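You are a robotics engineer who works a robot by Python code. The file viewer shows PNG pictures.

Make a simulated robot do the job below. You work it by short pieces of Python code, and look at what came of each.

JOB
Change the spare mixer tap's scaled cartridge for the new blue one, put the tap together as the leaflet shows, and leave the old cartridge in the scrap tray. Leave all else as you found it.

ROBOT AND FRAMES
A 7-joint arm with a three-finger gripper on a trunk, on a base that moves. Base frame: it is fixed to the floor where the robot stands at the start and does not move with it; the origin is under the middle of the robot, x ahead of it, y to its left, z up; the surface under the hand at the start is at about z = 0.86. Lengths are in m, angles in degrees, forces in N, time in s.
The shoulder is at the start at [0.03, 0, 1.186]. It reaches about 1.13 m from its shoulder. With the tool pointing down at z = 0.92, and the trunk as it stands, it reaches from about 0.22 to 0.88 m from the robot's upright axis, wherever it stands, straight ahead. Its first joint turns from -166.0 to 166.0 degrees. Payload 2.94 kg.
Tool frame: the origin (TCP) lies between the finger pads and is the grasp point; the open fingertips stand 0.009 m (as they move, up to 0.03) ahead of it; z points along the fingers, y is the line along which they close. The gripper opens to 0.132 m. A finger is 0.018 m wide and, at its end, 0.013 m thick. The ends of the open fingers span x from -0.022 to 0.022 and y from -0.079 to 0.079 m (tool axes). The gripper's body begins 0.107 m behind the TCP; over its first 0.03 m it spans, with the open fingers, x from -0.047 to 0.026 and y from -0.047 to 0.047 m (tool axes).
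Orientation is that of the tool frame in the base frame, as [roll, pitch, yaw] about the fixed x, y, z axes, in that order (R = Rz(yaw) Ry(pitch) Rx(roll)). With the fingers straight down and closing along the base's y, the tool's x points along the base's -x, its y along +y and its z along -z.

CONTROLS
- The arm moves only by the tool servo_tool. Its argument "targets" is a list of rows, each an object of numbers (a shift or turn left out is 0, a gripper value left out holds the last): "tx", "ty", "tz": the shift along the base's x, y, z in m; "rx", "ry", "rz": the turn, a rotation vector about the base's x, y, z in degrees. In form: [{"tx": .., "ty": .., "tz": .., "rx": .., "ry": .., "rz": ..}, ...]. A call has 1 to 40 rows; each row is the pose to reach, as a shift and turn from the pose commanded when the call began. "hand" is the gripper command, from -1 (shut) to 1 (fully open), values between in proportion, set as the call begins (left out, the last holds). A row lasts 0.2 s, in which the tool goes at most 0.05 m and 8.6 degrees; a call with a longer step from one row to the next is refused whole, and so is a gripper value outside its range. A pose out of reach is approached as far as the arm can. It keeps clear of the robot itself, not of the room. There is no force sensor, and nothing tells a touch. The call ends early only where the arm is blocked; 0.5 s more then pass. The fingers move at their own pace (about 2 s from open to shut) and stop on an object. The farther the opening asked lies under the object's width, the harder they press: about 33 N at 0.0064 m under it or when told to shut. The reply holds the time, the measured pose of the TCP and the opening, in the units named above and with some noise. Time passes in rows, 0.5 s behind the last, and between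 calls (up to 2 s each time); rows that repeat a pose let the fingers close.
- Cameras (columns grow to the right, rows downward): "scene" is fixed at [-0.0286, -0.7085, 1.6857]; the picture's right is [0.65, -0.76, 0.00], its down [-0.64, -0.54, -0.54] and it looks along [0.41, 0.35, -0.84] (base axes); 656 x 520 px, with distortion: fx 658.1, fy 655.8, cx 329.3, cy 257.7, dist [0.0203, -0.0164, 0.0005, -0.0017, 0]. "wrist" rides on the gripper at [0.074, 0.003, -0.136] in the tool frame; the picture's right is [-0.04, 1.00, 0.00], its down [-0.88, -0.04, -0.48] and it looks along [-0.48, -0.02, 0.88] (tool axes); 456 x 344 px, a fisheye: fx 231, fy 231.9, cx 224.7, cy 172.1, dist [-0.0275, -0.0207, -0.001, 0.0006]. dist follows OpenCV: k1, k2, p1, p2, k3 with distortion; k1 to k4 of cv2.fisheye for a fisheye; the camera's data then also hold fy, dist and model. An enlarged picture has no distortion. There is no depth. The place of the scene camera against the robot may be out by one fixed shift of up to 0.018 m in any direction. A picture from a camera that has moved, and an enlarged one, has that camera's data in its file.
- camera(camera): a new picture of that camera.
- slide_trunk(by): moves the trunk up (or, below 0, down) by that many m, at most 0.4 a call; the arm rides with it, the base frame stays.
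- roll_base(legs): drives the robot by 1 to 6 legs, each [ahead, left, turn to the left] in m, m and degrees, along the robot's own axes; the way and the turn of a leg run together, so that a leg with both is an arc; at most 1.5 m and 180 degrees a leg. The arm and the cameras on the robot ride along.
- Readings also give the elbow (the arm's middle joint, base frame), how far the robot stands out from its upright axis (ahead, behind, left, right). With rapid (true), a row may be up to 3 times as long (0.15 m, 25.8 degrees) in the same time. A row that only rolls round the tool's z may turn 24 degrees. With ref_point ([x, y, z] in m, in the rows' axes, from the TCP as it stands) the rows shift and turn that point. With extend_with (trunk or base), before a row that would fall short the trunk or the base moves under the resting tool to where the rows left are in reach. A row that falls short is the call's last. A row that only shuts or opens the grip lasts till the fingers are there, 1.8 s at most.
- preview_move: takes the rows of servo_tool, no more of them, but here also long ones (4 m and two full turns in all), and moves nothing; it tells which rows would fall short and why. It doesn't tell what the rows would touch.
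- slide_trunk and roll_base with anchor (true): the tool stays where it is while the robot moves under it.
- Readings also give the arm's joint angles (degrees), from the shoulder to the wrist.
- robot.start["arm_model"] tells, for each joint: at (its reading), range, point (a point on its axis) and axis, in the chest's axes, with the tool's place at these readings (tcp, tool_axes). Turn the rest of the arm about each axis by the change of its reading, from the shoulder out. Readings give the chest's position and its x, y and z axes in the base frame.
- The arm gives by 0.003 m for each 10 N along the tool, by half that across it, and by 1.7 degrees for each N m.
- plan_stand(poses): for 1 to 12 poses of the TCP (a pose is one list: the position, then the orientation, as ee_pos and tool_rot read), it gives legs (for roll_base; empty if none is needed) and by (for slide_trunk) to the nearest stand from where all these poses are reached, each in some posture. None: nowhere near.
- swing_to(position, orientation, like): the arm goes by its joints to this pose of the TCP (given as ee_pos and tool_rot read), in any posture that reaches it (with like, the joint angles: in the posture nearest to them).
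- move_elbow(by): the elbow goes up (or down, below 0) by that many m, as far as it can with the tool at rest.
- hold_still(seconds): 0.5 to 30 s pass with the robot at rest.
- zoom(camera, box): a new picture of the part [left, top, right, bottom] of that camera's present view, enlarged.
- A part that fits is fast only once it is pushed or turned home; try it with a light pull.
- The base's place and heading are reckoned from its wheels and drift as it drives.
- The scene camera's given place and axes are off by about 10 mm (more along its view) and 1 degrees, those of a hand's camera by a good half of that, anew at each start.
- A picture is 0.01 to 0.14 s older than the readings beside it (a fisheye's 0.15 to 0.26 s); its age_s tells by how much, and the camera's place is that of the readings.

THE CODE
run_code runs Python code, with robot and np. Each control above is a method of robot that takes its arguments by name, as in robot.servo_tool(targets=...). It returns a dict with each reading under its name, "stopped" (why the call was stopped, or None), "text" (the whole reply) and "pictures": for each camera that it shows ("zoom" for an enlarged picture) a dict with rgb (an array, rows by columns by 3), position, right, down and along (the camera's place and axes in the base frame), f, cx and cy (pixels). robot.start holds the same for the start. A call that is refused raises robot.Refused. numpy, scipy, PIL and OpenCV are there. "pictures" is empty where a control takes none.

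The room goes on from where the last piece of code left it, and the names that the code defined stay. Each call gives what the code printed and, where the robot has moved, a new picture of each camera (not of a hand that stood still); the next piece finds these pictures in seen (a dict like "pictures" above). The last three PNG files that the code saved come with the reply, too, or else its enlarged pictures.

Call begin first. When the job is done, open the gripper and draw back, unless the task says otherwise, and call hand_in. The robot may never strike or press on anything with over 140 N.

Request:
begin()

```text
The code runs in /workdir/runs/start0.
t: 0.0
ee_pos: [0.3065, -0.3949, 1.2137]
tool_rot: [179.9, -0.1, -180.0]
gripper_width: 0.132
joint angles: [55.2, -1.7, 14.9, 101.4, 0.0, 65.3, -55.2]
elbow: [0.0803, -0.0692, 1.6159]
trunk travel left (down, up): [-0.25, 0.29]
robot x, y, heading: [-0.001, -0.0034, -0.1]
stands out: [0.366, 0.27, 0.27, 0.483]
chest position: [0.0018, -0.0014, 1.1861]
chest axes: [[1.0, 0.0, -0.0022], [0.0, 1.0, 0.0015], [0.0022, -0.0015, 1.0]]
at 0 s; pictures: scene, wrist
```

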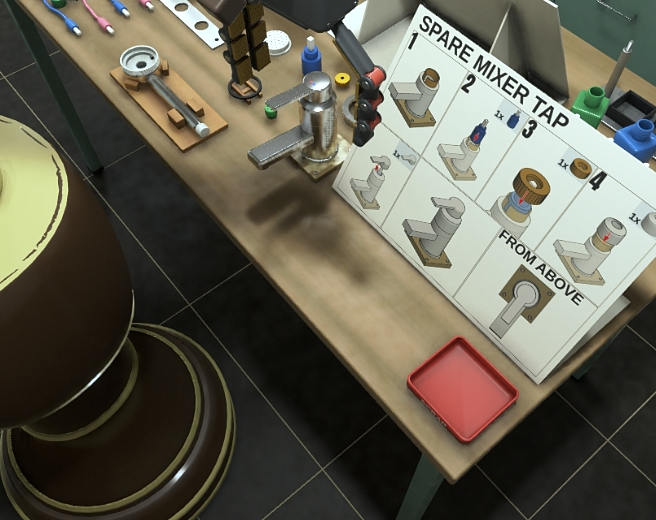

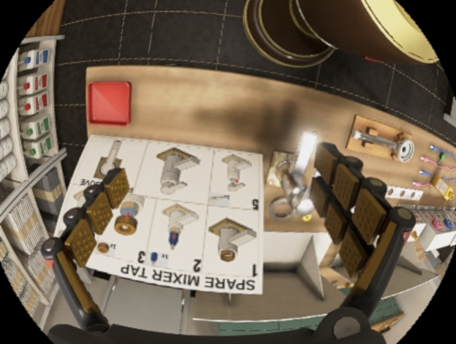

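```python
import numpy as np, cv2, json
from PIL import Image
print({k:(v if k not in('pictures',) else list(v.keys())) for k,v in robot.start.items()})
for c,p in robot.start['pictures'].items():
    print(c,{k:v for k,v in p.items() if k!='rgb'})
def save(p,name): Image.fromarray(p['rgb']).save(name)
r=robot.zoom(camera='scene',box=[330,0,656,260]); save(r['pictures']['zoom'],'a.png'); print(r['pictures']['zoom']['rgb'].shape)
r=robot.zoom(camera='scene',box=[330,130,656,390]); save(r['pictures']['zoom'],'b.png')
r=robot.zoom(camera='scene',box=[200,10,420,190]); save(r['pictures']['zoom'],'c.png')
```

```text
{'stopped': None, 'text': 't: 0.0\nee_pos: [0.3065, -0.3949, 1.2137]\ntool_rot: [179.9, -0.1, -180.0]\ngripper_width: 0.132\njoint angles: [55.2, -1.7, 14.9, 101.4, 0.0, 65.3, -55.2]\nelbow: [0.0803, -0.0692, 1.6159]\ntrunk travel left (down, up): [-0.25, 0.29]\nrobot x, y, heading: [-0.001, -0.0034, -0.1]\nstands out: [0.366, 0.27, 0.27, 0.483]\nchest position: [0.0018, -0.0014, 1.1861]\nchest axes: [[1.0, 0.0, -0.0022], [0.0, 1.0, 0.0015], [0.0022, -0.0015, 1.0]]', 't': 0.0, 'ee_pos': [0.3065, -0.3949, 1.2137], 'tool_rot': [179.9, -0.1, -180.0], 'gripper_width': 0.132, 'joint angles': [55.2, -1.7, 14.9, 101.4, 0.0, 65.3, -55.2], 'elbow': [0.0803, -0.0692, 1.6159], 'trunk travel left (down, up)': [-0.25, 0.29], 'robot x, y, heading': [-0.001, -0.0034, -0.1], 'stands out': [0.366, 0.27, 0.27, 0.483], 'chest position': [0.0018, -0.0014, 1.1861], 'chest axes': [[1.0, 0.0, -0.0022], [0.0, 1.0, 0.0015], [0.0022, -0.0015, 1.0]], 'pictures': ['scene', 'wrist'], 'arm_model': {'at': [55.2, -1.65, 14.88, 101.38, 0.04, 65.33, -55.21], 'range': [[-164.0, 164.0], [-84.0, 118.0], [-26.0, 95.0], [2.0, 147.0], [-164.0, 164.0], [-115.0, 115.0], [-172.0, 172.0]], 'point': [[0.0278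, 0.0015, -0.1769], [0.0274, 0.0017, 0.0011], [0.0233, 0.0074, 0.2246], [0.0751, -0.0676, 0.433], [0.1536, -0.1804, 0.4161], [0.2995, -0.3902, 0.2999], [0.2997, -0.3903, 0.2299]], 'axis': [[0.0022, -0.0015, -1.0], [0.8211, 0.5708, 0.0009], [0.8211, 0.5708, 0.0009], [0.8211, 0.5708, 0.0009], [0.5198, -0.7472, -0.4142], [0.8213, 0.5705, 0.0016], [0.0033, -0.0019, -1.0]], 'slides': [False, False, False, False, False, False, False], 'tcp': [0.3004, -0.3907, 0.0319], 'tool_axes': [[-1.0, 0.0, -0.0033], [0.0, 1.0, -0.0019], [0.0033, -0.0019, -1.0]]}}
scene {'position': array([-0.0286, -0.7085,  1.6857]), 'right': array([ 0.6462, -0.7631,  0.    ]), 'down': array([-0.6432, -0.5446, -0.5383]), 'along': array([ 0.4108,  0.3478, -0.8428]), 'f': 658.1, 'cx': 329.3, 'cy': 257.7, 'fy': 655.8, 'dist': array([ 0.0203, -0.0164,  0.0005, -0.0017,  0.    ]), 'model': 'radial', 'age_s': 0.103}
wrist {'position': array([ 0.2327, -0.392 ,  1.3486]), 'right': array([0.0445, 0.999 , 0.0018]), 'down': array([ 0.8792, -0.0401,  0.4748]), 'along': array([ 0.4744, -0.0195, -0.8801]), 'f': 231.0, 'cx': 224.7, 'cy': 172.1, 'fy': 231.9, 'dist': array([-0.0275, -0.0207, -0.001 ,  0.0006]), 'model': 'fisheye', 'age_s': 0.19}
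(521, 656, 3)
at 0 s; pictures: a.png, b.png, c.png
```

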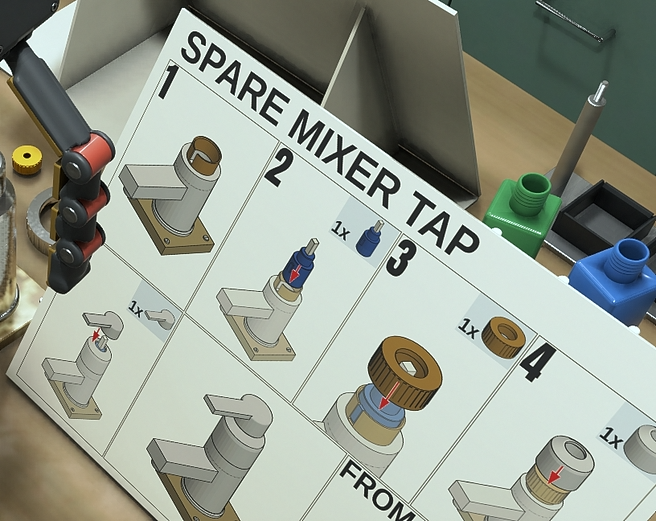

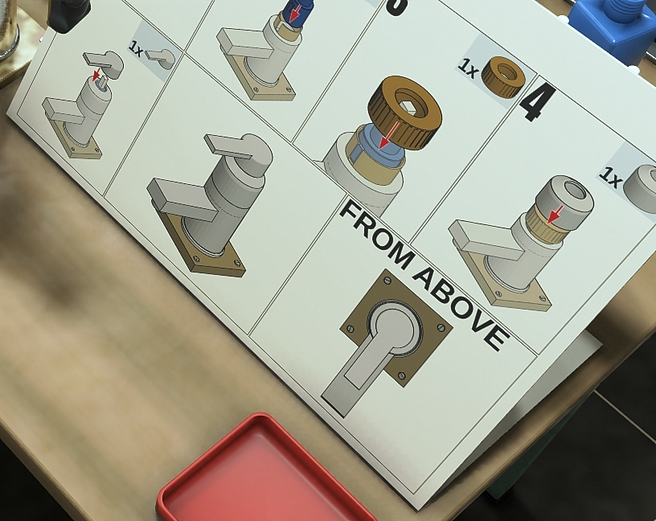

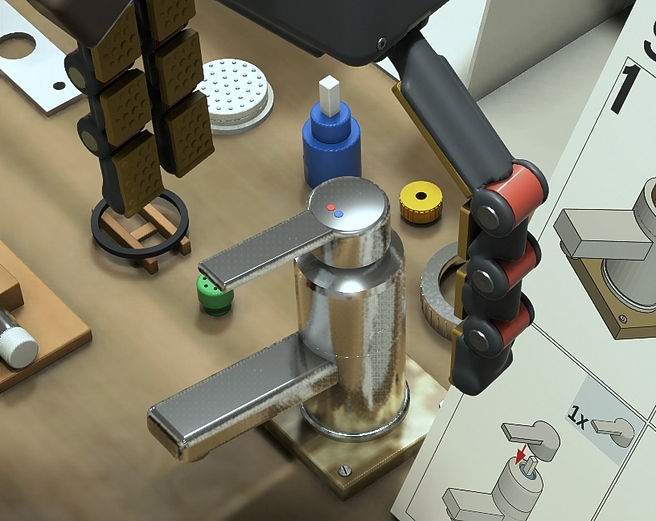

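```python
def Z(cam,box,name):
    r=robot.zoom(camera=cam,box=box); p=r['pictures']['zoom']; save(p,name); return p
Z('scene',[375,50,485,137],'a.png')
Z('scene',[425,95,535,182],'b.png')
Z('scene',[475,150,595,245],'c.png')
```

```text
at 0 s; pictures: a.png, b.png, c.png
```

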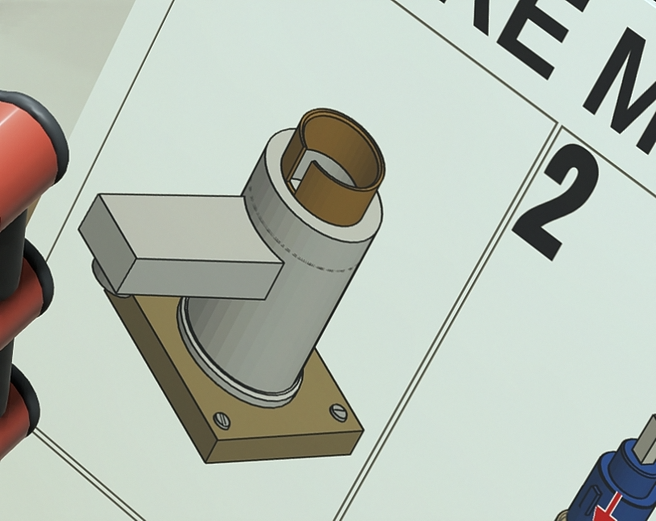

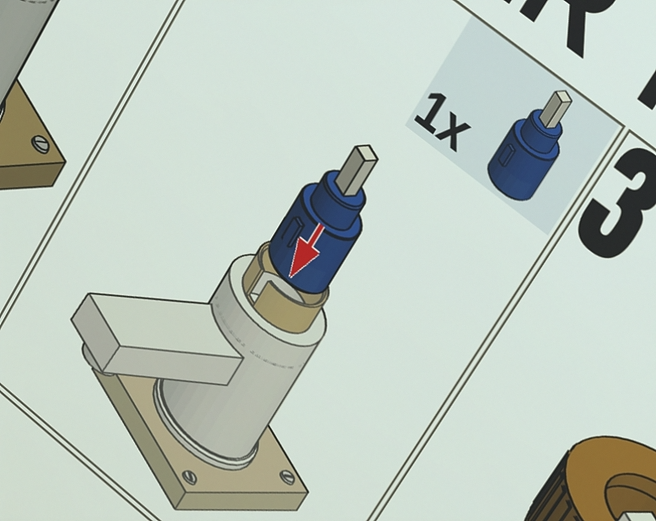

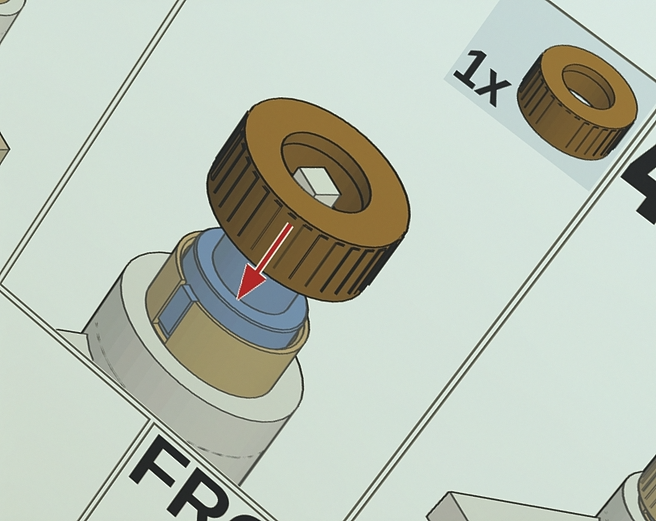

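```python
Z('scene',[535,195,656,291],'a.png')
Z('scene',[330,135,440,222],'b.png')
Z('scene',[470,250,590,345],'c.png')
```

```text
at 0 s; pictures: a.png, b.png, c.png
```

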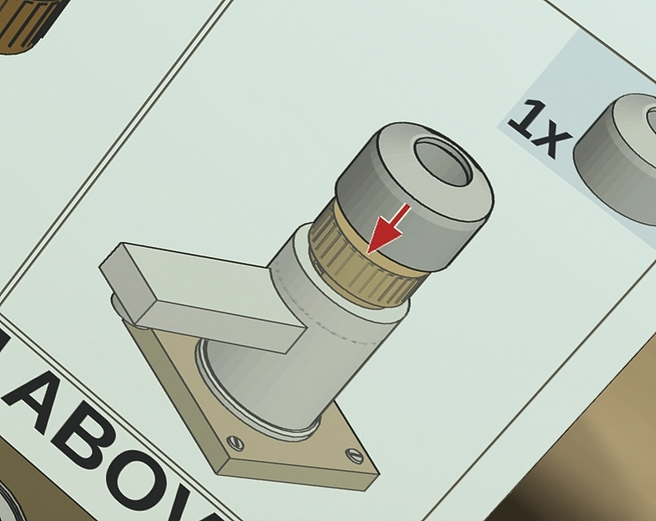

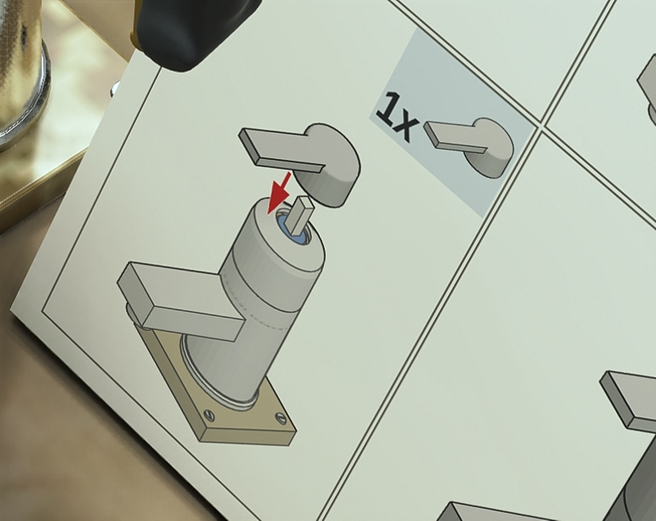

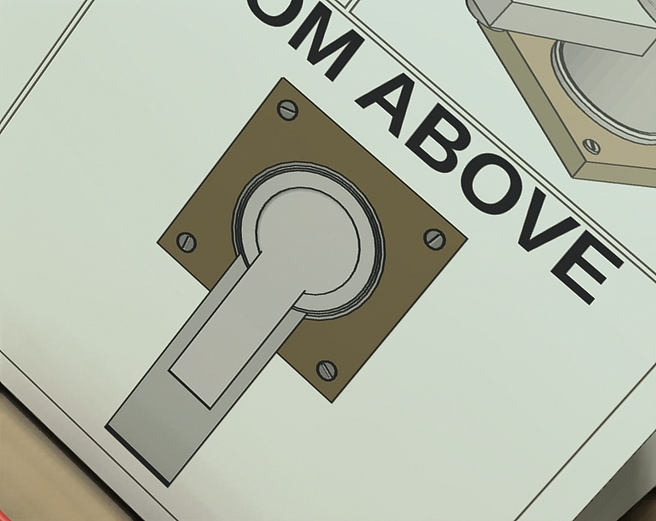

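```python
from scipy.spatial.transform import Rotation as Rot
def ray(p,u,v):
    fx=p['f']; fy=p.get('fy',fx); K=np.array([[fx,0,p['cx']],[0,fy,p['cy']],[0,0,1.]])
    pt=np.array([[[u,v]]],float)
    m=p.get('model',None)
    if m=='fisheye': x,y=cv2.fisheye.undistortPoints(pt,K,np.array(p['dist'],float))[0,0]
    elif m=='radial': x,y=cv2.undistortPoints(pt,K,np.array(p['dist'],float))[0,0]
    else: x,y=(u-p['cx'])/fx,(v-p['cy'])/fy
    d=x*np.array(p['right'])+y*np.array(p['down'])+np.array(p['along'])
    return np.array(p['position'],float),d/np.linalg.norm(d)
def onz(p,u,v,z):
    o,d=ray(p,u,v); return o+d*(z-o[2])/d[2]
def proj(p,P):
    P=np.atleast_2d(np.array(P,float)); q=P-np.array(p['position'])
    c=np.stack([q@p['right'],q@p['down'],q@p['along']],1)
    fx=p['f']; fy=p.get('fy',fx); K=np.array([[fx,0,p['cx']],[0,fy,p['cy']],[0,0,1.]])
    m=p.get('model',None)
    if m=='fisheye': return cv2.fisheye.projectPoints(c[:,None,:],np.zeros(3),np.zeros(3),K,np.array(p['dist'],float))[0][:,0]
    if m=='radial': return cv2.projectPoints(c,np.zeros(3),np.zeros(3),K,np.array(p['dist'],float))[0][:,0]
    return np.stack([fx*c[:,0]/c[:,2]+p['cx'],fy*c[:,1]/c[:,2]+p['cy']],1)
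def tri(rays):
    A=np.zeros((3,3));b=np.zeros(3)
    for o,d in rays:
        M=np.eye(3)-np.outer(d,d);A+=M;b+=M@o
    X=np.linalg.solve(A,b)
    return X,[float(np.linalg.norm(np.cross(X-o,d))) for o,d in rays]
S0=robot.start['pictures']['scene'];W0=robot.start['pictures']['wrist']
pz=Z('wrist',[240,110,350,240],'a.png'); print({k:v for k,v in pz.items() if k!='rgb'})
for n,(u,v),z in [('plate corner',(316,178),.86),('tray',(462,390),.86),('cart',(311,72),.86),('table corner',(452,482),.86),('leaflet BL',(334,187),.86),('leaflet BR',(538,383),.86),('table edge',(200,200),.86)]:
    print(n,onz(S0,u,v,z))
print(tri([ray(S0,462,390),ray(W0,109,103)]))
print(tri([ray(S0,452,482),ray(W0,86,68)]))
print(tri([ray(S0,334,187),ray(W0,263,153)]))
print(tri([ray(S0,421,3),ray(W0,262,293)]))
```

```text
{'position': array([ 0.2327, -0.392 ,  1.3486]), 'right': array([0.0445, 0.999 , 0.0018]), 'down': array([ 0.8792, -0.0401,  0.4748]), 'along': array([ 0.4744, -0.0195, -0.8801]), 'f': 696.5, 'cx': -16.4, 'cy': 216.8, 'age_s': 0.19}
plate corner [ 0.47688808 -0.25244678  0.86      ]
tray [ 0.32854771 -0.63536495  0.86      ]
cart [ 0.65875992 -0.08324928  0.86      ]
table corner [ 0.22217804 -0.69250087  0.86      ]
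leaflet BL [ 0.48144867 -0.28653893  0.86      ]
leaflet BR [ 0.40186751 -0.7066178   0.86      ]
table edge [ 0.32493124 -0.14248915  0.86      ]
(array([ 0.29982882, -0.63791169,  0.91264675]), [0.00592343902136725, 0.005923439021367303])
(array([ 0.20811755, -0.69223247,  0.8992568 ]), [0.002294735088507745, 0.002294735088507789])
(array([ 0.41914663, -0.32887447,  0.94712764]), [0.008148706542440213, 0.008148706542440218])
(array([ 0.58967274, -0.33766646,  1.14782436]), [0.013139638712006907, 0.013139638712006635])
at 0 s; pictures: a.png
```

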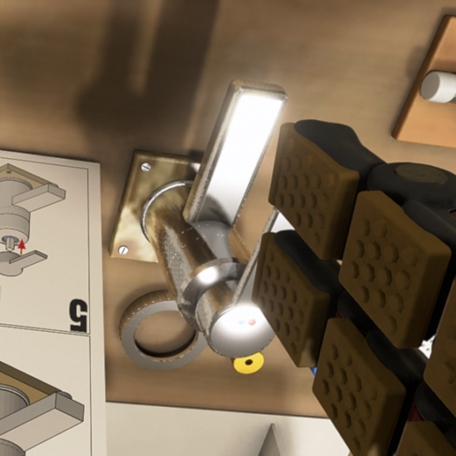

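```python
last=robot.start
def Rm(rpy): return Rot.from_euler('xyz',rpy,degrees=True)
def pose():
    return np.array(last['ee_pos']),Rm(last['tool_rot'])
def show(r):
    print('t',r['t'],'pos',r['ee_pos'],'rot',r['tool_rot'],'w',r['gripper_width'],'stopped',r['stopped'],'q',r['joint angles'])
def servo(rows,**kw):
    global last
    r=robot.servo_tool(targets=rows,**kw); last=r
    return r
def row(d,rv=(0,0,0)): return dict(tx=float(d[0]),ty=float(d[1]),tz=float(d[2]),rx=float(rv[0]),ry=float(rv[1]),rz=float(rv[2]))
def rel(d=(0,0,0),rv=(0,0,0),step=0.03,astep=6,hold=0,quiet=False,**kw):
    d=np.array(d,float);rv=np.array(rv,float)
    n=int(max(1,np.ceil(np.linalg.norm(d)/step),np.ceil(np.linalg.norm(rv)/astep)))
    assert n+hold<=40,n
    rows=[row(d*(i+1)/n,rv*(i+1)/n) for i in range(n)]+[row(d,rv)]*hold
    r=servo(rows,**kw)
    if not quiet or r['stopped']: show(r)
    return r
def goto(P,R=None,**kw):
    p,Rc=pose()
    rv=(R*Rc.inv()).as_rotvec(degrees=True) if R is not None else np.zeros(3)
    return rel(np.array(P)-p,rv,**kw)
R0=Rm([180,0,180])
def Ryaw(a): return Rot.from_euler('z',a,degrees=True)*R0
def cam(c): return robot.camera(camera=c)['pictures'][c]
r=goto([0.36,-0.21,1.2],R0)
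print(r['text']); print(r['pictures'].keys())
W1=cam('wrist')
W1z=Z('wrist',[150,90,310,250],'a.png')
```

```text
t 2.6 pos [0.3586, -0.2094, 1.2016] rot [-179.9, 0.0, -180.0] w 0.132 stopped None q [32.7, -13.9, 17.0, 114.2, 0.0, 62.4, -32.6]
t: 2.6
ee_pos: [0.3586, -0.2094, 1.2016]
tool_rot: [-179.9, 0.0, -180.0]
gripper_width: 0.132
joint angles: [32.7, -13.9, 17.0, 114.2, 0.0, 62.4, -32.6]
elbow: [0.0297, -0.0006, 1.6229]
joints allow a turn about the tool's z of: [200.0, -140.0]
trunk travel left (down, up): [-0.25, 0.29]
robot x, y, heading: [-0.001, -0.0034, -0.1]
stands out: [0.42, 0.27, 0.27, 0.297]
chest position: [0.0025, -0.0004, 1.1854]
chest axes: [[1.0, 0.0, -0.0021], [0.0, 1.0, 0.0001], [0.0021, -0.0001, 1.0]]
dict_keys([])
at 3 s; pictures: scene, wrist, a.png
```

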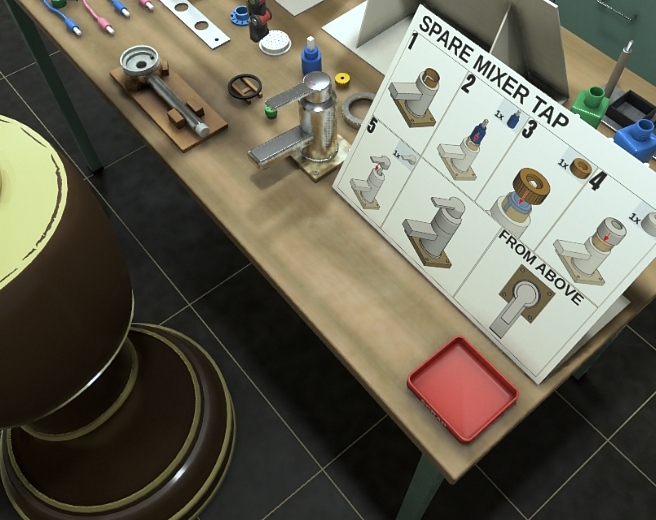

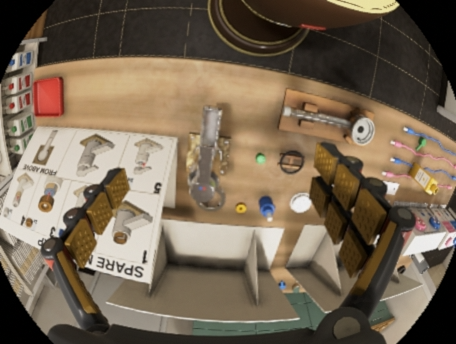

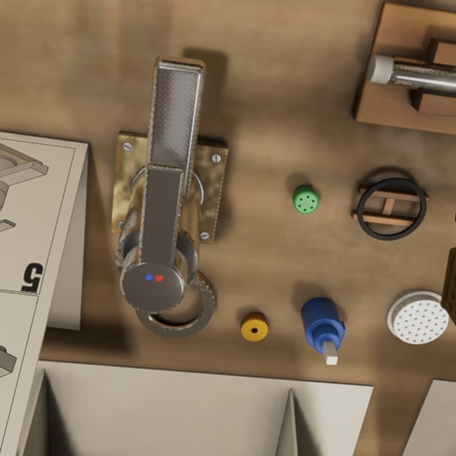

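```python
views={}
def snap(name,P,half=70,fn=None):
    global last
    r=robot.camera(camera='wrist'); p=r['pictures']['wrist']
    u,v=proj(p,P)[0]
    box=[int(max(0,u-half)),int(max(0,v-half)),int(min(456,u+half)),int(min(344,v+half))]
    r2=robot.zoom(camera='wrist',box=box); z=r2['pictures']['zoom']
    z['ee']=r2.get('ee_pos',None); z['rot']=r2.get('tool_rot',None)
    views[name]=z
    if fn: save(z,fn)
    return z
for i in range(4):
    r=robot.camera(camera='wrist'); print(r.keys() if i==0 else '', r.get('ee_pos'),r.get('tool_rot'),r['pictures']['wrist']['position'],r['pictures']['wrist']['along'])
C=[0.54,-0.17,0.9]
snap('v1',C,70,'a.png')
goto([0.44,-0.10,1.17],R0,hold=1)
snap('v2',C,80,'b.png')
goto([0.55,-0.18,1.2],R0,hold=1)
snap('v3',C,80,'c.png')
```

```text
dict_keys(['stopped', 'text', 'taken', 'pictures']) None None [ 0.284  -0.2067  1.338 ] [ 0.4778 -0.022  -0.8782]
 None None [ 0.284  -0.2067  1.338 ] [ 0.4778 -0.022  -0.8782]
 None None [ 0.284  -0.2067  1.338 ] [ 0.4778 -0.022  -0.8782]
 None None [ 0.284  -0.2067  1.338 ] [ 0.4778 -0.022  -0.8782]
t 4.9 pos [0.4396, -0.0992, 1.1689] rot [-179.9, 0.0, -180.0] w 0.132 stopped None q [13.7, -9.1, 19.1, 111.6, 0.0, 58.1, -13.6]
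t 7.3 pos [0.5502, -0.1803, 1.2019] rot [-179.9, 0.0, -180.0] w 0.132 stopped None q [19.2, 7.0, 14.9, 91.7, 0.0, 66.1, -19.2]
at 7 s; pictures: scene, wrist, a.png, b.png, c.png
```

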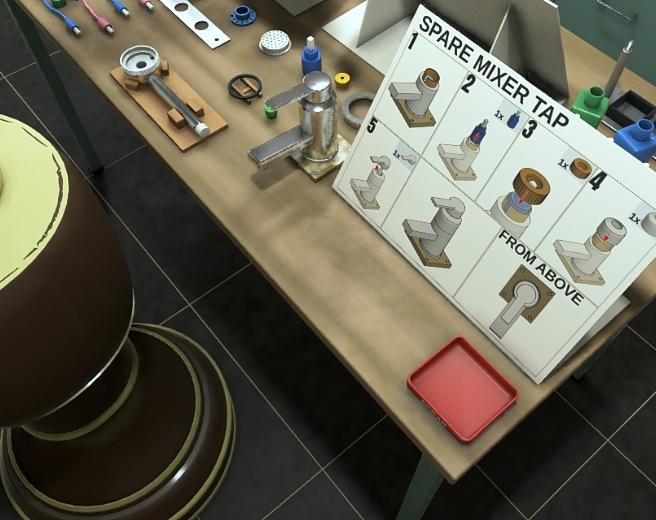

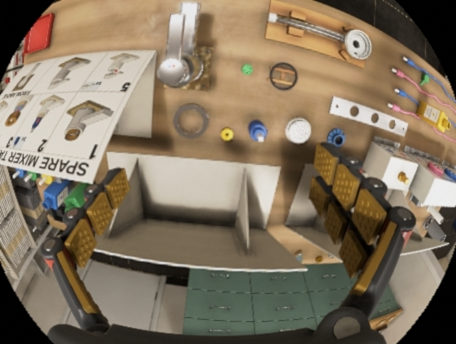

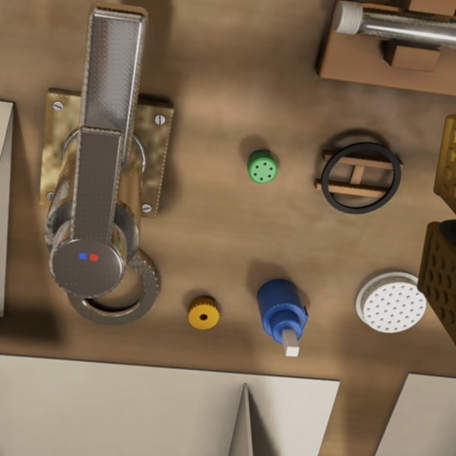

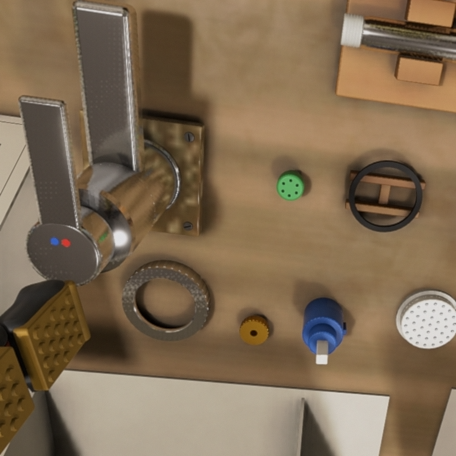

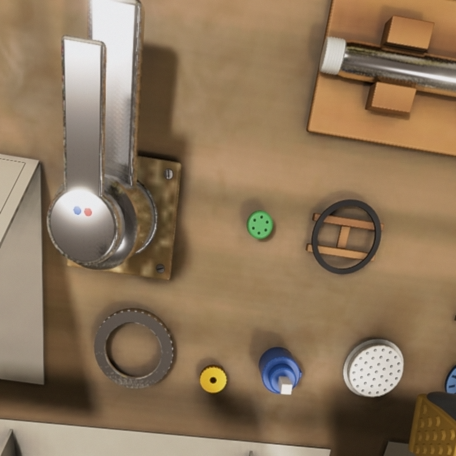

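```python
W3=seen['wrist']
print('leaf TL',tri([ray(W0,262,293),ray(W1,141,280),ray(W3,95,175)]))
print('leaf BL',tri([ray(W0,263,153),ray(W1,177,137),ray(W3,157,52)]))
v1,v2,v3=views['v1'],views['v2'],views['v3']
print('red',tri([ray(v1,94,257.5),ray(v2,66,243),ray(v3,88,212)]))
print('blue',tri([ray(v1,82.5,256),ray(v2,54.5,241.5),ray(v3,78,210.5)]))
print('yellow',tri([ray(v1,203.5,317),ray(v2,254.5,332),ray(v3,213.5,380)]))
print('green',tri([ray(v1,262,170),ray(v2,290,186),ray(v3,260,225)]))
print('stem',tri([ray(v1,292.5,351),ray(v2,321.5,359),ray(v3,286,389)]))
print('screw',tri([ray(v1,160,120),ray(v2,190,137),ray(v3,169,174)]))
print('screw',tri([ray(v1,146,209),ray(v2,187,226),ray(v3,160,268)]))
```

```text
leaf TL (array([ 0.58443168, -0.34451253,  1.13503246]), [0.0022982050765036157, 0.010571315656762443, 0.009892426296278463])
leaf BL (array([ 0.44799821, -0.3156405 ,  0.8688529 ]), [0.003423787519712616, 0.0030705861119874568, 0.002329776323557416])
red (array([ 0.48247731, -0.2475995 ,  1.02609931]), [0.0009556180887326882, 0.0007174721754797808, 0.0002602742158451459])
blue (array([ 0.48144307, -0.25354223,  1.02583195]), [0.0010919618343046707, 0.0006258652596028942, 0.0005801902282596172])
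yellow (array([ 0.63440796, -0.18099324,  0.88385216]), [0.0017585232578551009, 0.0017314497905362228, 2.8885013035900446e-05])
green (array([ 0.50075073, -0.13774779,  0.88747718]), [0.0011151109557140113, 0.0013424932293272475, 0.000339824786642305])
stem (array([ 0.62461701, -0.11916622,  0.94166424]), [0.001037310575021755, 0.0011846209428621787, 0.00041869591314253247])
screw (array([ 0.46133669, -0.21015827,  0.88149296]), [0.00108554666593625, 0.001012939020835593, 7.595405706668589e-05])
screw (array([ 0.53108211, -0.22350898,  0.88428003]), [0.001261171942150255, 0.0012077085247344421, 0.00014357549778363607])
at 7 s; pictures: none, as the robot has not moved
```

```python
def zoomat(P,half=38,fn=None,camera='wrist'):
    p=cam(camera)
    u,v=proj(p,P)[0]
    Wd,Hd=(456,344) if camera=='wrist' else (656,520)
    box=[int(max(0,u-half)),int(max(0,v-half)),int(min(Wd,u+half)),int(min(Hd,v+half))]
    z=robot.zoom(camera=camera,box=box)['pictures']['zoom']
    if fn: save(z,fn)
    return z
feat={'red':[0.4825,-0.2476,1.026],'blue':[0.4814,-0.2535,1.026],'yellow':[0.6344,-0.181,0.884],'green':[0.5008,-0.1377,0.8875],'stem':[0.6246,-0.1192,0.9417]}
cal=[]
def calview():
    d={'ee':np.array(last['ee_pos']),'rot':np.array(last['tool_rot'])}
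    for k in ['red','yellow','green','stem']:
        try: d[k]=zoomat(feat[k],38)
        except Exception as e: print(k,e)
    d['full']=cam('wrist')
    cal.append(d)
calview()
for P,R in [([0.52,-0.16,1.2],Ryaw(45)),([0.53,-0.17,1.2],Ryaw(90)),([0.53,-0.17,1.2],Ryaw(130)),([0.48,-0.16,1.2],Ryaw(0)),([0.50,-0.17,1.2],Ryaw(-45)),([0.52,-0.18,1.2],Ryaw(-90)),([0.45,-0.19,1.15],Ryaw(0))]:
    if P[2]<1.19: goto([P[0],P[1],1.2],R,astep=8)
    goto(P,R,astep=8,hold=2); calview()
def sheet(k,fn):
    ims=[]
    for d in cal:
        if k in d:
            z=d[k];u,v=proj(z,feat[k])[0]
            im=cv2.getRectSubPix(z['rgb'],(150,150),(float(u),float(v)))
            ims.append(im)
        else: ims.append(np.zeros((150,150,3),np.uint8))
    return np.hstack(ims)
Image.fromarray(np.vstack([sheet(k,None) for k in ['red','yellow','green','stem']])).save('a.png')
```

```text
t 9.1 pos [0.5198, -0.16, 1.1982] rot [179.7, -0.1, -134.9] w 0.132 stopped None q [18.2, 2.4, 16.2, 96.7, 0.1, 64.8, -63.3]
t 10.8 pos [0.5285, -0.1687, 1.2015] rot [-179.9, -0.1, -89.8] w 0.132 stopped None q [18.9, 3.7, 16.1, 94.7, 0.1, 65.2, -109.1]
t 12.3 pos [0.5319, -0.1708, 1.1992] rot [179.8, 0.2, -50.3] w 0.132 stopped None q [18.9, 4.1, 16.3, 94.2, 0.0, 65.5, -148.5]
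t 16.2 pos [0.4794, -0.1612, 1.2003] rot [180.0, 0.1, 179.8] w 0.132 stopped None q [19.8, -3.5, 18.1, 101.5, 0.1, 63.6, -19.6]
t 18.1 pos [0.5013, -0.1674, 1.2012] rot [-179.5, 0.0, 134.9] w 0.132 stopped None q [19.7, -0.3, 17.8, 98.0, -0.3, 64.6, 25.4]
t 19.7 pos [0.5192, -0.1814, 1.1996] rot [-179.9, -0.1, 90.3] w 0.132 stopped None q [20.6, 2.4, 17.5, 94.9, 0.2, 65.1, 69.0]
t 22.6 pos [0.4495, -0.1896, 1.1992] rot [179.5, 0.1, -179.8] w 0.132 stopped None q [24.8, -6.0, 19.2, 103.3, 0.6, 63.3, -25.2]
t 23.7 pos [0.4499, -0.1907, 1.1504] rot [-179.9, 0.0, 179.9] w 0.132 stopped None q [24.4, -4.8, 22.2, 105.5, -0.1, 56.9, -24.3]
at 24 s; pictures: scene, wrist, a.png
```

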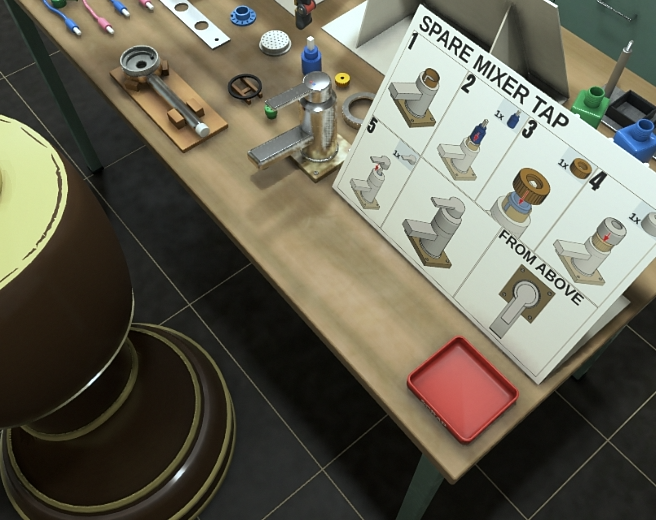

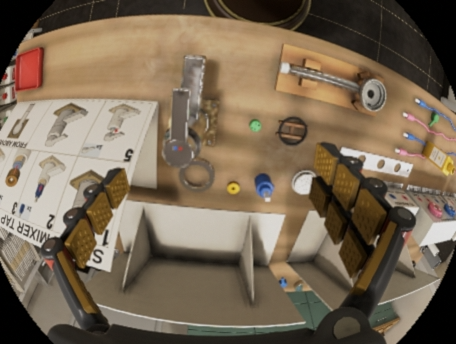

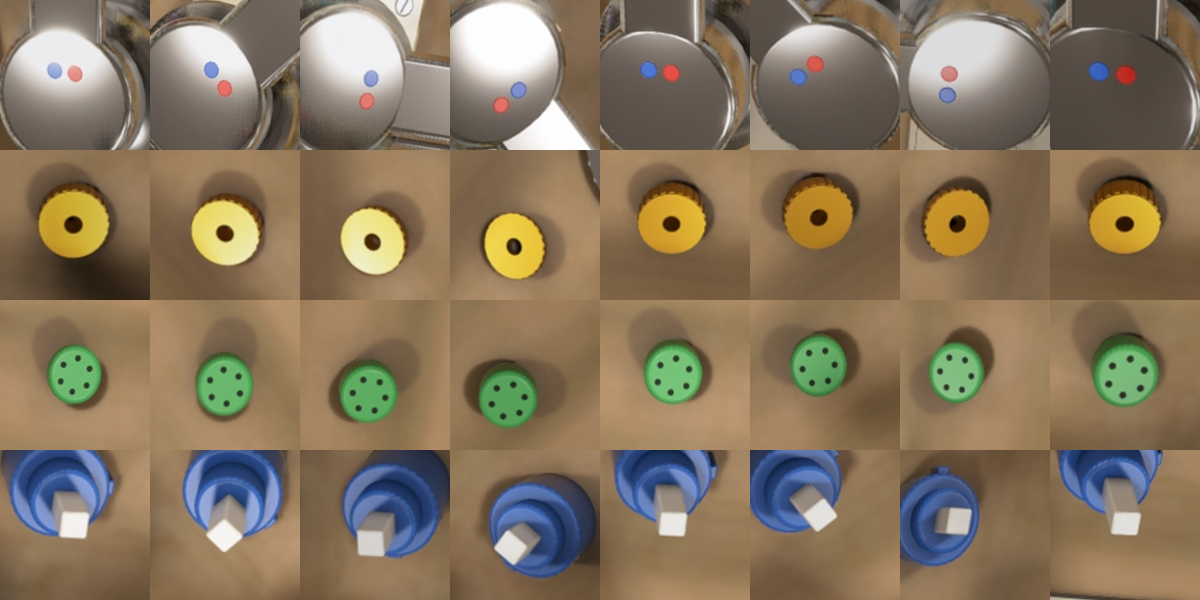

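```python
from scipy.optimize import least_squares
from scipy import ndimage as ndi
def blob(mask,u,v):
    l,n=ndi.label(mask); best=None
    for i in range(1,n+1):
        ys,xs=np.nonzero(l==i)
        if len(xs)<25: continue
        c=np.array([xs.mean(),ys.mean()]);dd=np.hypot(*(c-[u,v]))
        if best is None or dd<best[0]: best=(dd,c,len(xs))
    return best
obs=[]
for i,d in enumerate(cal):
    z=d['red'];im=z['rgb'].astype(float);u,v=proj(z,feat['red'])[0]
    R_,G_,B_=im[...,0],im[...,1],im[...,2]
    b=blob((R_-G_>45)&(R_-B_>45)&(abs(G_-B_)<30),u,v); obs.append((i,'red',z,b[1]))
    b=blob((B_-R_>25),u,v); obs.append((i,'blue',z,b[1]))
    z=d['yellow'];im=z['rgb'].astype(float);u,v=proj(z,feat['yellow'])[0]
    m=(im[...,0]>150)&(im[...,0]-im[...,2]>85); 
    if i in(2,): m=(im[...,0]>200)&(im[...,1]>170)
    f=ndi.binary_fill_holes(m)&~m
    b=blob(f,u,v); obs.append((i,'yellow',z,b[1]))
    z=d['green'];im=z['rgb'].astype(float);u,v=proj(z,feat['green'])[0]
    m=(im[...,1]-im[...,0]>25)&(im[...,1]>100); f=ndi.binary_fill_holes(m)&~m
    l,n=ndi.label(f); cs=[np.array(ndi.center_of_mass(l==j))[::-1] for j in range(1,n+1) if (l==j).sum()>10]
    if len(cs)==6: obs.append((i,'green',z,np.mean(cs,0)))
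    else: print('green',i,len(cs))
    z=d['stem'];im=z['rgb'].astype(float);u,v=proj(z,feat['stem'])[0]
    sub=np.zeros(im.shape[:2],bool); sub[int(v)-50:int(v)+50,int(u)-50:int(u)+50]=True
    mn=im.min(2); th=np.percentile(mn[sub],98)-18
    b=blob((mn>th)&sub,u,v); obs.append((i,'stem',z,b[1])); print(i,b)
# camera pose -> tool
for d in cal:
    p=d['full'];Rt=Rm(d['rot']); print(np.round(Rt.inv().apply(p['position']-d['ee']),4),np.round(Rt.inv().apply(p['along']),4),np.round(Rt.inv().apply(p['right']),4))
keys=['red','blue','yellow','green','stem']
def corr(p,x):
    # x[:3] shift in camera axes, x[3:6] rotvec in camera axes
    A=np.stack([p['right'],p['down'],p['along']],1)
    A2=A@Rot.from_rotvec(x[3:6]).as_matrix()
    q=dict(p); q['position']=np.array(p['position'])+A@x[:3]; q['right'],q['down'],q['along']=A2[:,0],A2[:,1],A2[:,2]
    return q
def res(x):
    out=[]
    for i,k,z,uv in obs:
        P=x[6+3*keys.index(k):9+3*keys.index(k)]
        out+=list(proj(corr(z,x[:6]),P)[0]-uv)
    return np.array(out+list(x[:3]/0.006*2)+list(x[3:6]/0.01*2))
x0=np.concatenate([np.zeros(6)]+[feat[k] for k in keys])
s=least_squares(res,x0,loss='soft_l1',f_scale=2,x_scale=0.001)
print(np.round(s.x[:6],4),np.degrees(s.x[3:6])); print(np.round(s.x[6:].reshape(-1,3),4))
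rr=res(s.x)[:-6].reshape(-1,2)
for o,r_ in zip(obs,rr): print(o[0],o[1],np.round(r_,1),end=' | ')
print(cal[0]['red']['f'])
```

```text
0 (np.float64(0.43960011637772084), array([215.67586207, 240.29310345]), 580)
1 (np.float64(11.0587188767457), array([234.57274401, 246.72559853]), 543)
2 (np.float64(19.31693853146877), array([247.53903346, 268.63197026]), 538)
3 (np.float64(27.00090421871012), array([240.6802974 , 281.50371747]), 538)
4 (np.float64(2.0804825643180194), array([225.01006036, 228.8832998 ]), 497)
5 (np.float64(10.653097823686744), array([202.67674858, 241.01512287]), 529)
6 (np.float64(16.392763794707754), array([181.32007952, 268.23856859]), 503)
7 (np.float64(1.7057207976072637), array([218.88185654, 216.24683544]), 474)
[ 0.0746  0.0014 -0.1352] [-0.4775 -0.0217  0.8783] [-0.0435  0.999   0.001 ]
[ 0.0739  0.0018 -0.1374] [-0.4746 -0.0217  0.88  ] [-4.530e-02  9.989e-01  2.000e-04]
[ 0.0756  0.0018 -0.1346] [-0.4774 -0.0202  0.8784] [-4.290e-02  9.991e-01 -4.000e-04]
[ 0.0735  0.0044 -0.1357] [-0.4757 -0.0213  0.8793] [-4.320e-02  9.991e-01  8.000e-04]
[ 0.0739  0.0023 -0.1365] [-0.4753 -0.0197  0.8795] [-4.190e-02  9.992e-01 -1.000e-04]
[ 0.0726  0.0016 -0.1348] [-0.4754 -0.0173  0.8796] [-0.0407  0.9991 -0.0023]
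[ 0.0712  0.0033 -0.1365] [-0.4761 -0.0185  0.8791] [-0.0418  0.9992 -0.0017]
[ 0.0733  0.0031 -0.1362] [-0.4751 -0.0202  0.8796] [-0.0407  0.9992  0.001 ]
[ 0.0036 -0.0038  0.0014 -0.0005  0.002   0.0015] [-0.02608326  0.1117667   0.08322092]
[[ 0.4801 -0.2432  1.0226]
 [ 0.479  -0.2491  1.0227]
 [ 0.6317 -0.1768  0.8816]
 [ 0.4984 -0.1331  0.8874]
 [ 0.623  -0.1144  0.9374]]
0 red [-0.3  0.7] | 0 blue [-0.3  0.7] | 0 yellow [ 0.  -0.6] | 0 green [ 0.  -0.1] | 0 stem [0.2 0.2] | 1 red [2.8 1. ] | 1 blue [2.7 1.2] | 1 yellow [0.5 0.2] | 1 green [0.9 0.3] | 1 stem [1.6 0. ] | 2 red [ 0.1 -0.2] | 2 blue [ 0.1 -0.2] | 2 yellow [-0.5  0.6] | 2 green [-0.   0.9] | 2 stem [-0.7  0.8] | 3 red [ 1.5 -2.6] | 3 blue [ 1.8 -2.7] | 3 yellow [ 0.3 -1.8] | 3 green [ 1.3 -2.3] | 3 stem [ 0.8 -1.5] | 4 red [3.7 1.7] | 4 blue [3.5 1.7] | 4 yellow [2.  0.5] | 4 green [1.4 0.6] | 4 stem [1.9 0.3] | 5 red [-2.7  2.4] | 5 blue [-2.9  2.3] | 5 yellow [-3.3  1.2] | 5 green [-2.2  1.6] | 5 stem [-3.   2.3] | 6 red [-1.6 -6.1] | 6 blue [-1.6 -5.6] | 6 yellow [-0.8 -3.2] | 6 green [-0.4 -4. ] | 6 stem [-0.6 -2.8] | 7 red [-0.6 -0.3] | 7 blue [-0.6 -0.4] | 7 yellow [-0.9  0.5] | 7 green [-0.8  0.1] | 7 stem [-1.2  0. ] | 939.2
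at 24 s; pictures: none, as the robot has not moved
```

```python
XC=s.x[:6].copy()
for i in range(6):
    r=robot.hold_still(seconds=0.5); last=r
    z=zoomat(feat['red'],38); im=z['rgb'].astype(float);u,v=proj(z,feat['red'])[0]
    R_,G_,B_=im[...,0],im[...,1],im[...,2]
    b=blob((R_-G_>45)&(R_-B_>45)&(abs(G_-B_)<30),u,v)
    print(r['t'],r['ee_pos'],r['tool_rot'],z['position'],z['along'],z['right'],np.round(b[1]-[z['cx'],z['cy']],2),r['joint angles'],r['chest position'])
```

```text
24.2 [0.4497, -0.1907, 1.1504] [-179.9, 0.0, 179.9] [ 0.3764 -0.1872  1.2867] [ 0.4752 -0.0224 -0.8795] [ 0.0425  0.9991 -0.0025] [-250.01 -133.58] [24.4, -4.9, 22.3, 105.5, 0.0, 56.9, -24.3] [0.0031, -0.0, 1.1851]
24.7 [0.4499, -0.1907, 1.1504] [-179.9, 0.0, 179.9] [ 0.3765 -0.1872  1.2867] [ 0.4751 -0.0224 -0.8796] [ 0.0425  0.9991 -0.0025] [-249.83 -133.7 ] [24.4, -4.9, 22.3, 105.5, 0.0, 56.9, -24.3] [0.0032, -0.0, 1.1851]
25.2 [0.4499, -0.1907, 1.1504] [-179.9, 0.0, 179.9] [ 0.3765 -0.1872  1.2867] [ 0.4751 -0.0224 -0.8796] [ 0.0425  0.9991 -0.0025] [-249.89 -133.57] [24.4, -4.9, 22.3, 105.5, 0.0, 56.9, -24.3] [0.0032, -0.0, 1.1851]
25.7 [0.4499, -0.1907, 1.1504] [-179.9, 0.0, 179.9] [ 0.3765 -0.1872  1.2867] [ 0.4751 -0.0224 -0.8796] [ 0.0425  0.9991 -0.0025] [-249.85 -133.56] [24.4, -4.9, 22.3, 105.5, 0.0, 56.9, -24.3] [0.0032, -0.0, 1.1851]
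26.2 [0.4499, -0.1907, 1.1504] [-179.9, 0.0, 179.9] [ 0.3765 -0.1872  1.2867] [ 0.4751 -0.0224 -0.8796] [ 0.0425  0.9991 -0.0025] [-249.92 -133.65] [24.4, -4.9, 22.3, 105.5, 0.0, 56.9, -24.3] [0.0032, -0.0, 1.1851]
26.7 [0.4498, -0.1907, 1.1504] [-179.9, 0.0, 179.9] [ 0.3765 -0.1872  1.2867] [ 0.4751 -0.0224 -0.8796] [ 0.0425  0.9991 -0.0025] [-249.92 -133.57] [24.4, -4.9, 22.3, 105.5, 0.0, 56.9, -24.3] [0.0032, -0.0, 1.1851]
at 27 s; pictures: scene, wrist, 121_zoom.png, 124_zoom.png, 127_zoom.png
```

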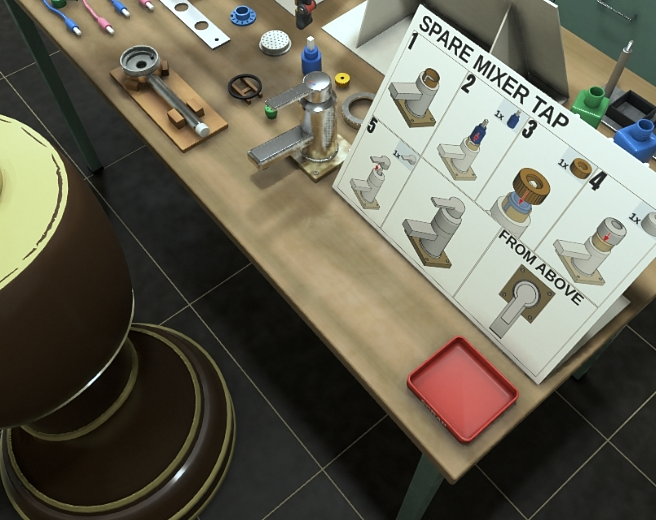

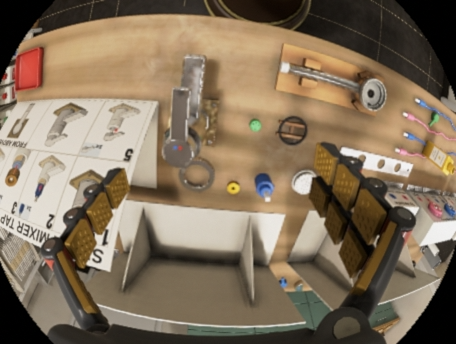

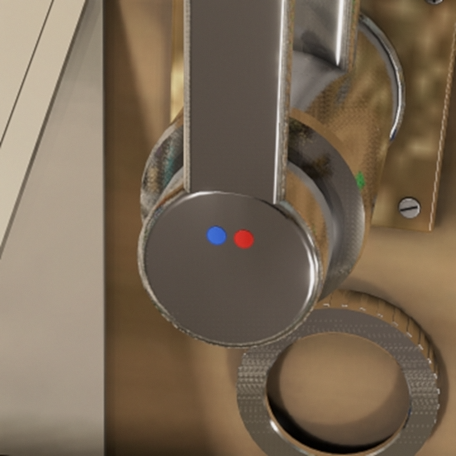

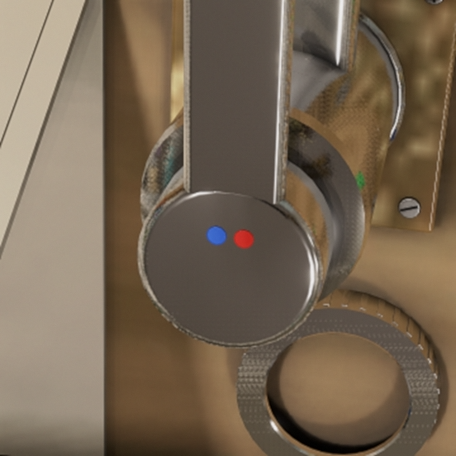

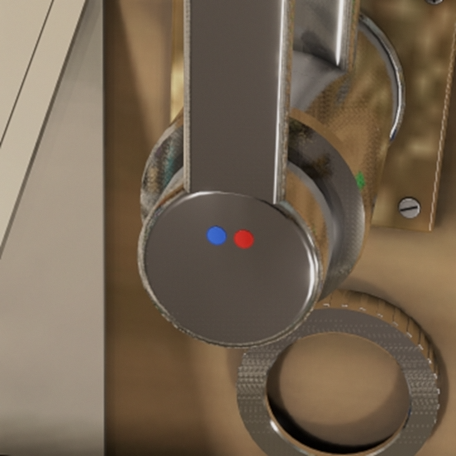

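```python
seq=[([0.36,-0.21,1.2],0,[0.3586,-0.2094,1.2016],[-179.9,0.0,-180.0]),
([0.44,-0.10,1.17],0,[0.4396,-0.0992,1.1689],[-179.9,0.0,-180.0]),
([0.55,-0.18,1.2],0,[0.5502,-0.1803,1.2019],[-179.9,0.0,-180.0]),
([0.52,-0.16,1.2],45,[0.5198,-0.16,1.1982],[179.7,-0.1,-134.9]),
([0.53,-0.17,1.2],90,[0.5285,-0.1687,1.2015],[-179.9,-0.1,-89.8]),
([0.53,-0.17,1.2],130,[0.5319,-0.1708,1.1992],[179.8,0.2,-50.3]),
([0.48,-0.16,1.2],0,[0.4794,-0.1612,1.2003],[180.0,0.1,179.8]),
([0.50,-0.17,1.2],-45,[0.5013,-0.1674,1.2012],[-179.5,0.0,134.9]),
([0.52,-0.18,1.2],-90,[0.5192,-0.1814,1.1996],[-179.9,-0.1,90.3]),
([0.45,-0.19,1.2],0,[0.4495,-0.1896,1.1992],[179.5,0.1,-179.8]),
([0.45,-0.19,1.15],0,[0.4499,-0.1907,1.1504],[-179.9,0.0,179.9])]
cp=np.array(robot.start['ee_pos']);cR=Rm(robot.start['tool_rot']);mp=cp.copy();mR=cR
cmds=[]
for P,a,m,mr in seq:
    cp=cp+np.array(P)-mp; cR=(Ryaw(a)*mR.inv())*cR
    mp=np.array(m);mR=Rm(mr);cmds.append((cp,cR))
    print(np.round((mp-cp)*1000,1),np.round((mR*cR.inv()).as_rotvec(degrees=True),2))
calcmd=[cmds[i] for i in [2,3,4,5,6,7,8,10]]
camT=np.array([0.074,0.003,-0.136])
A0=np.mean([Rm(d['rot']).inv().as_matrix()@np.stack([d['full']['right'],d['full']['down'],d['full']['along']],1) for d in cal],0); A0=Rot.from_matrix(A0).as_matrix()
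def withpose(z,P,R):
    q=dict(z);q['position']=P+R.apply(camT);A=R.as_matrix()@A0;q['right'],q['down'],q['along']=A[:,0],A[:,1],A[:,2];return q
for i,d in enumerate(cal):
    print('cam-cmd',np.round((d['full']['position']-withpose(d['full'],*calcmd[i])['position'])*1000,1))
obs0=list(obs)
for name,f in [('cam',lambda i,z:z),('ee',lambda i,z:withpose(z,cal[i]['ee'],Rm(cal[i]['rot']))),('cmd',lambda i,z:withpose(z,*calcmd[i]))]:
    obs=[(i,k,f(i,z),uv) for i,k,z,uv in obs0]
    s=least_squares(res,x0,x_scale=0.001)
    print(name,np.sqrt(np.mean(res(s.x)[:-6]**2)),np.round(s.x[:3],4),np.round(np.degrees(s.x[3:6]),2)); print(np.round(s.x[6:].reshape(-1,3),4))
obs=obs0
```

```text
[-1.4  0.6  1.6] [-0.1  0.   0. ]
[-1.8  1.4  0.5] [-0.2  0.   0. ]
[-1.6  1.1  2.4] [-0.3  0.   0. ]
[-1.8  1.1  0.6] [-0.07  0.07  0.1 ]
[-3.3  2.4  2.1] [-0.2 -0.1  0.3]
[-1.4  1.6  1.3] [-0.06  0.08  0.  ]
[-2.   0.4  1.6] [ 0.1 -0.1 -0.2]
[-0.7  3.   2.8] [-0.35  0.21 -0.3 ]
[-1.5  1.6  2.4] [-0.   0.5 -0. ]
[-2.   2.   1.6] [-0.  -0.1  0.2]
[-2.1  1.3  2. ] [-0.1 -0.1  0.1]
cam-cmd [-2.2  0.2  1.6]
cam-cmd [-0.7  0.4  2.1]
cam-cmd [-2.   1.2  0.9]
cam-cmd [-2.6  1.3  1.1]
cam-cmd [-2.1 -0.2  2. ]
cam-cmd [0.1 2.1 1.5]
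cam-cmd [ 0.  -1.2  2.9]
cam-cmd [-1.6  1.5  2.1]
cam 1.8048025260495326 [ 0.0037 -0.005   0.0029] [-0.04  0.08  0.12]
[[ 0.4799 -0.2435  1.0203]
 [ 0.4788 -0.2494  1.0203]
 [ 0.6318 -0.177   0.8789]
 [ 0.4983 -0.1332  0.885 ]
 [ 0.6233 -0.1144  0.9345]]
ee 1.5232610284853614 [ 0.0028 -0.0038  0.0033] [ 0.06  0.5  -0.77]
[[ 0.4812 -0.2426  1.0209]
 [ 0.4802 -0.2485  1.0209]
 [ 0.6318 -0.1736  0.879 ]
 [ 0.4975 -0.1322  0.8854]
 [ 0.6221 -0.1113  0.935 ]]
cmd 1.4664873682516761 [ 0.002  -0.0007 -0.0014] [ 0.14  0.66 -1.08]
[[ 0.4837 -0.2442  1.0239]
 [ 0.4827 -0.2501  1.0238]
 [ 0.6352 -0.1739  0.8788]
 [ 0.4996 -0.1331  0.8867]
 [ 0.6248 -0.1113  0.936 ]]
at 27 s; pictures: none, as the robot has not moved
```

```python
bias=np.mean([np.array(m)-c[0] for (_,_,m,_),c in zip(seq,cmds)],0); rb=Rot.from_rotvec(np.mean([(Rm(mr)*c[1].inv()).as_rotvec() for (_,_,_,mr),c in zip(seq,cmds)],0))
print(bias,rb.as_rotvec(degrees=True))
CP=cmds[-1][0]+bias; CR=rb*cmds[-1][1]
print(CP,CR.as_euler('xyz',degrees=True))
def camR(z): return Rot.from_matrix(np.stack([z['right'],z['down'],z['along']],1)@A0.T)
def avgpose(z,ee,rot,cp,cR):
    Rc=camR(z); Pc=np.array(z['position'])-Rc.apply(camT)
    P=(Pc+ee+cp)/3; R=Rot.concatenate([Rc,Rm(rot),cR]).mean()
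    return P,R
obs=[(i,k,withpose(z,*avgpose(z,cal[i]['ee'],cal[i]['rot'],calcmd[i][0]+bias,rb*calcmd[i][1])),uv) for i,k,z,uv in obs0]
s=least_squares(res,x0,x_scale=0.001)
print(np.sqrt(np.mean(res(s.x)[:-6]**2)),np.round(s.x[:3],4),np.round(np.degrees(s.x[3:6]),2)); print(np.round(s.x[6:].reshape(-1,3),4))
XC=s.x[:6].copy(); F=dict(zip(keys,s.x[6:].reshape(-1,3)))
def rel(d=(0,0,0),rv=(0,0,0),step=0.03,astep=6,hold=0,quiet=False,**kw):
    global CP,CR
    d=np.array(d,float);rv=np.array(rv,float)
    n=int(max(1,np.ceil(np.linalg.norm(d)/step-1e-6),np.ceil(np.linalg.norm(rv)/astep-1e-6)))
    assert n+hold<=40,n
    rows=[row(d*(i+1)/n,rv*(i+1)/n) for i in range(n)]+[row(d,rv)]*hold
    r=servo(rows,**kw)
    CP=CP+d; CR=Rot.from_rotvec(rv,degrees=True)*CR
    e=np.array(r['ee_pos'])-CP; er=(Rm(r['tool_rot'])*CR.inv()).as_rotvec(degrees=True)
    if not quiet or r['stopped']:
        print('t',r['t'],'cmd',np.round(CP,4),'yaw',round(yawof(CR),1),'err mm',np.round(e*1000,1),'deg',np.round(er,1),'w',r['gripper_width'],'q7',r['joint angles'][6],'stop',r['stopped'])
    if r['stopped']: print(r['text'])
    return r
def yawof(R):
    m=(R*R0.inv()).as_matrix(); return float(np.degrees(np.arctan2(m[1,0],m[0,0])))
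def goto(P,R=None,**kw):
    rv=(R*CR.inv()).as_rotvec(degrees=True) if R is not None else np.zeros(3)
    return rel(np.array(P)-CP,rv,**kw)
def fix(z,usecmd=True):
    if usecmd: P,R=avgpose(z,np.array(last['ee_pos']),last['tool_rot'],CP,CR)
    else:
        Rc=camR(z); Pc=np.array(z['position'])-Rc.apply(camT); P=(Pc+np.array(last['ee_pos']))/2; R=Rot.concatenate([Rc,Rm(last['tool_rot'])]).mean()
    q=corr(withpose(z,P,R),XC); q['P']=P;q['R']=R; return q
def wz(P,half=38,fn=None,usecmd=True): return fix(zoomat(P,half,fn),usecmd)
Z('scene',[395,345,505,432],'a.png')
Sa=Z('scene',[255,60,385,163],'b.png')
Sb=Z('scene',[255,25,365,112],'c.png')
```

```text
[-0.00178182  0.0015      0.00171818] [-0.11743701  0.04248938  0.01803893]
[ 0.45021818 -0.1905      1.15011818] [-1.79883115e+02 -1.37734431e-01  1.79817988e+02]
1.2103873608510833 [ 0.0028 -0.0032  0.0018] [ 0.06  0.41 -0.56]
[[ 0.4809 -0.243   1.0223]
 [ 0.4799 -0.2489  1.0222]
 [ 0.6323 -0.1746  0.8794]
 [ 0.4978 -0.1325  0.8861]
 [ 0.6227 -0.112   0.9356]]
at 27 s; pictures: a.png, b.png, c.png
```

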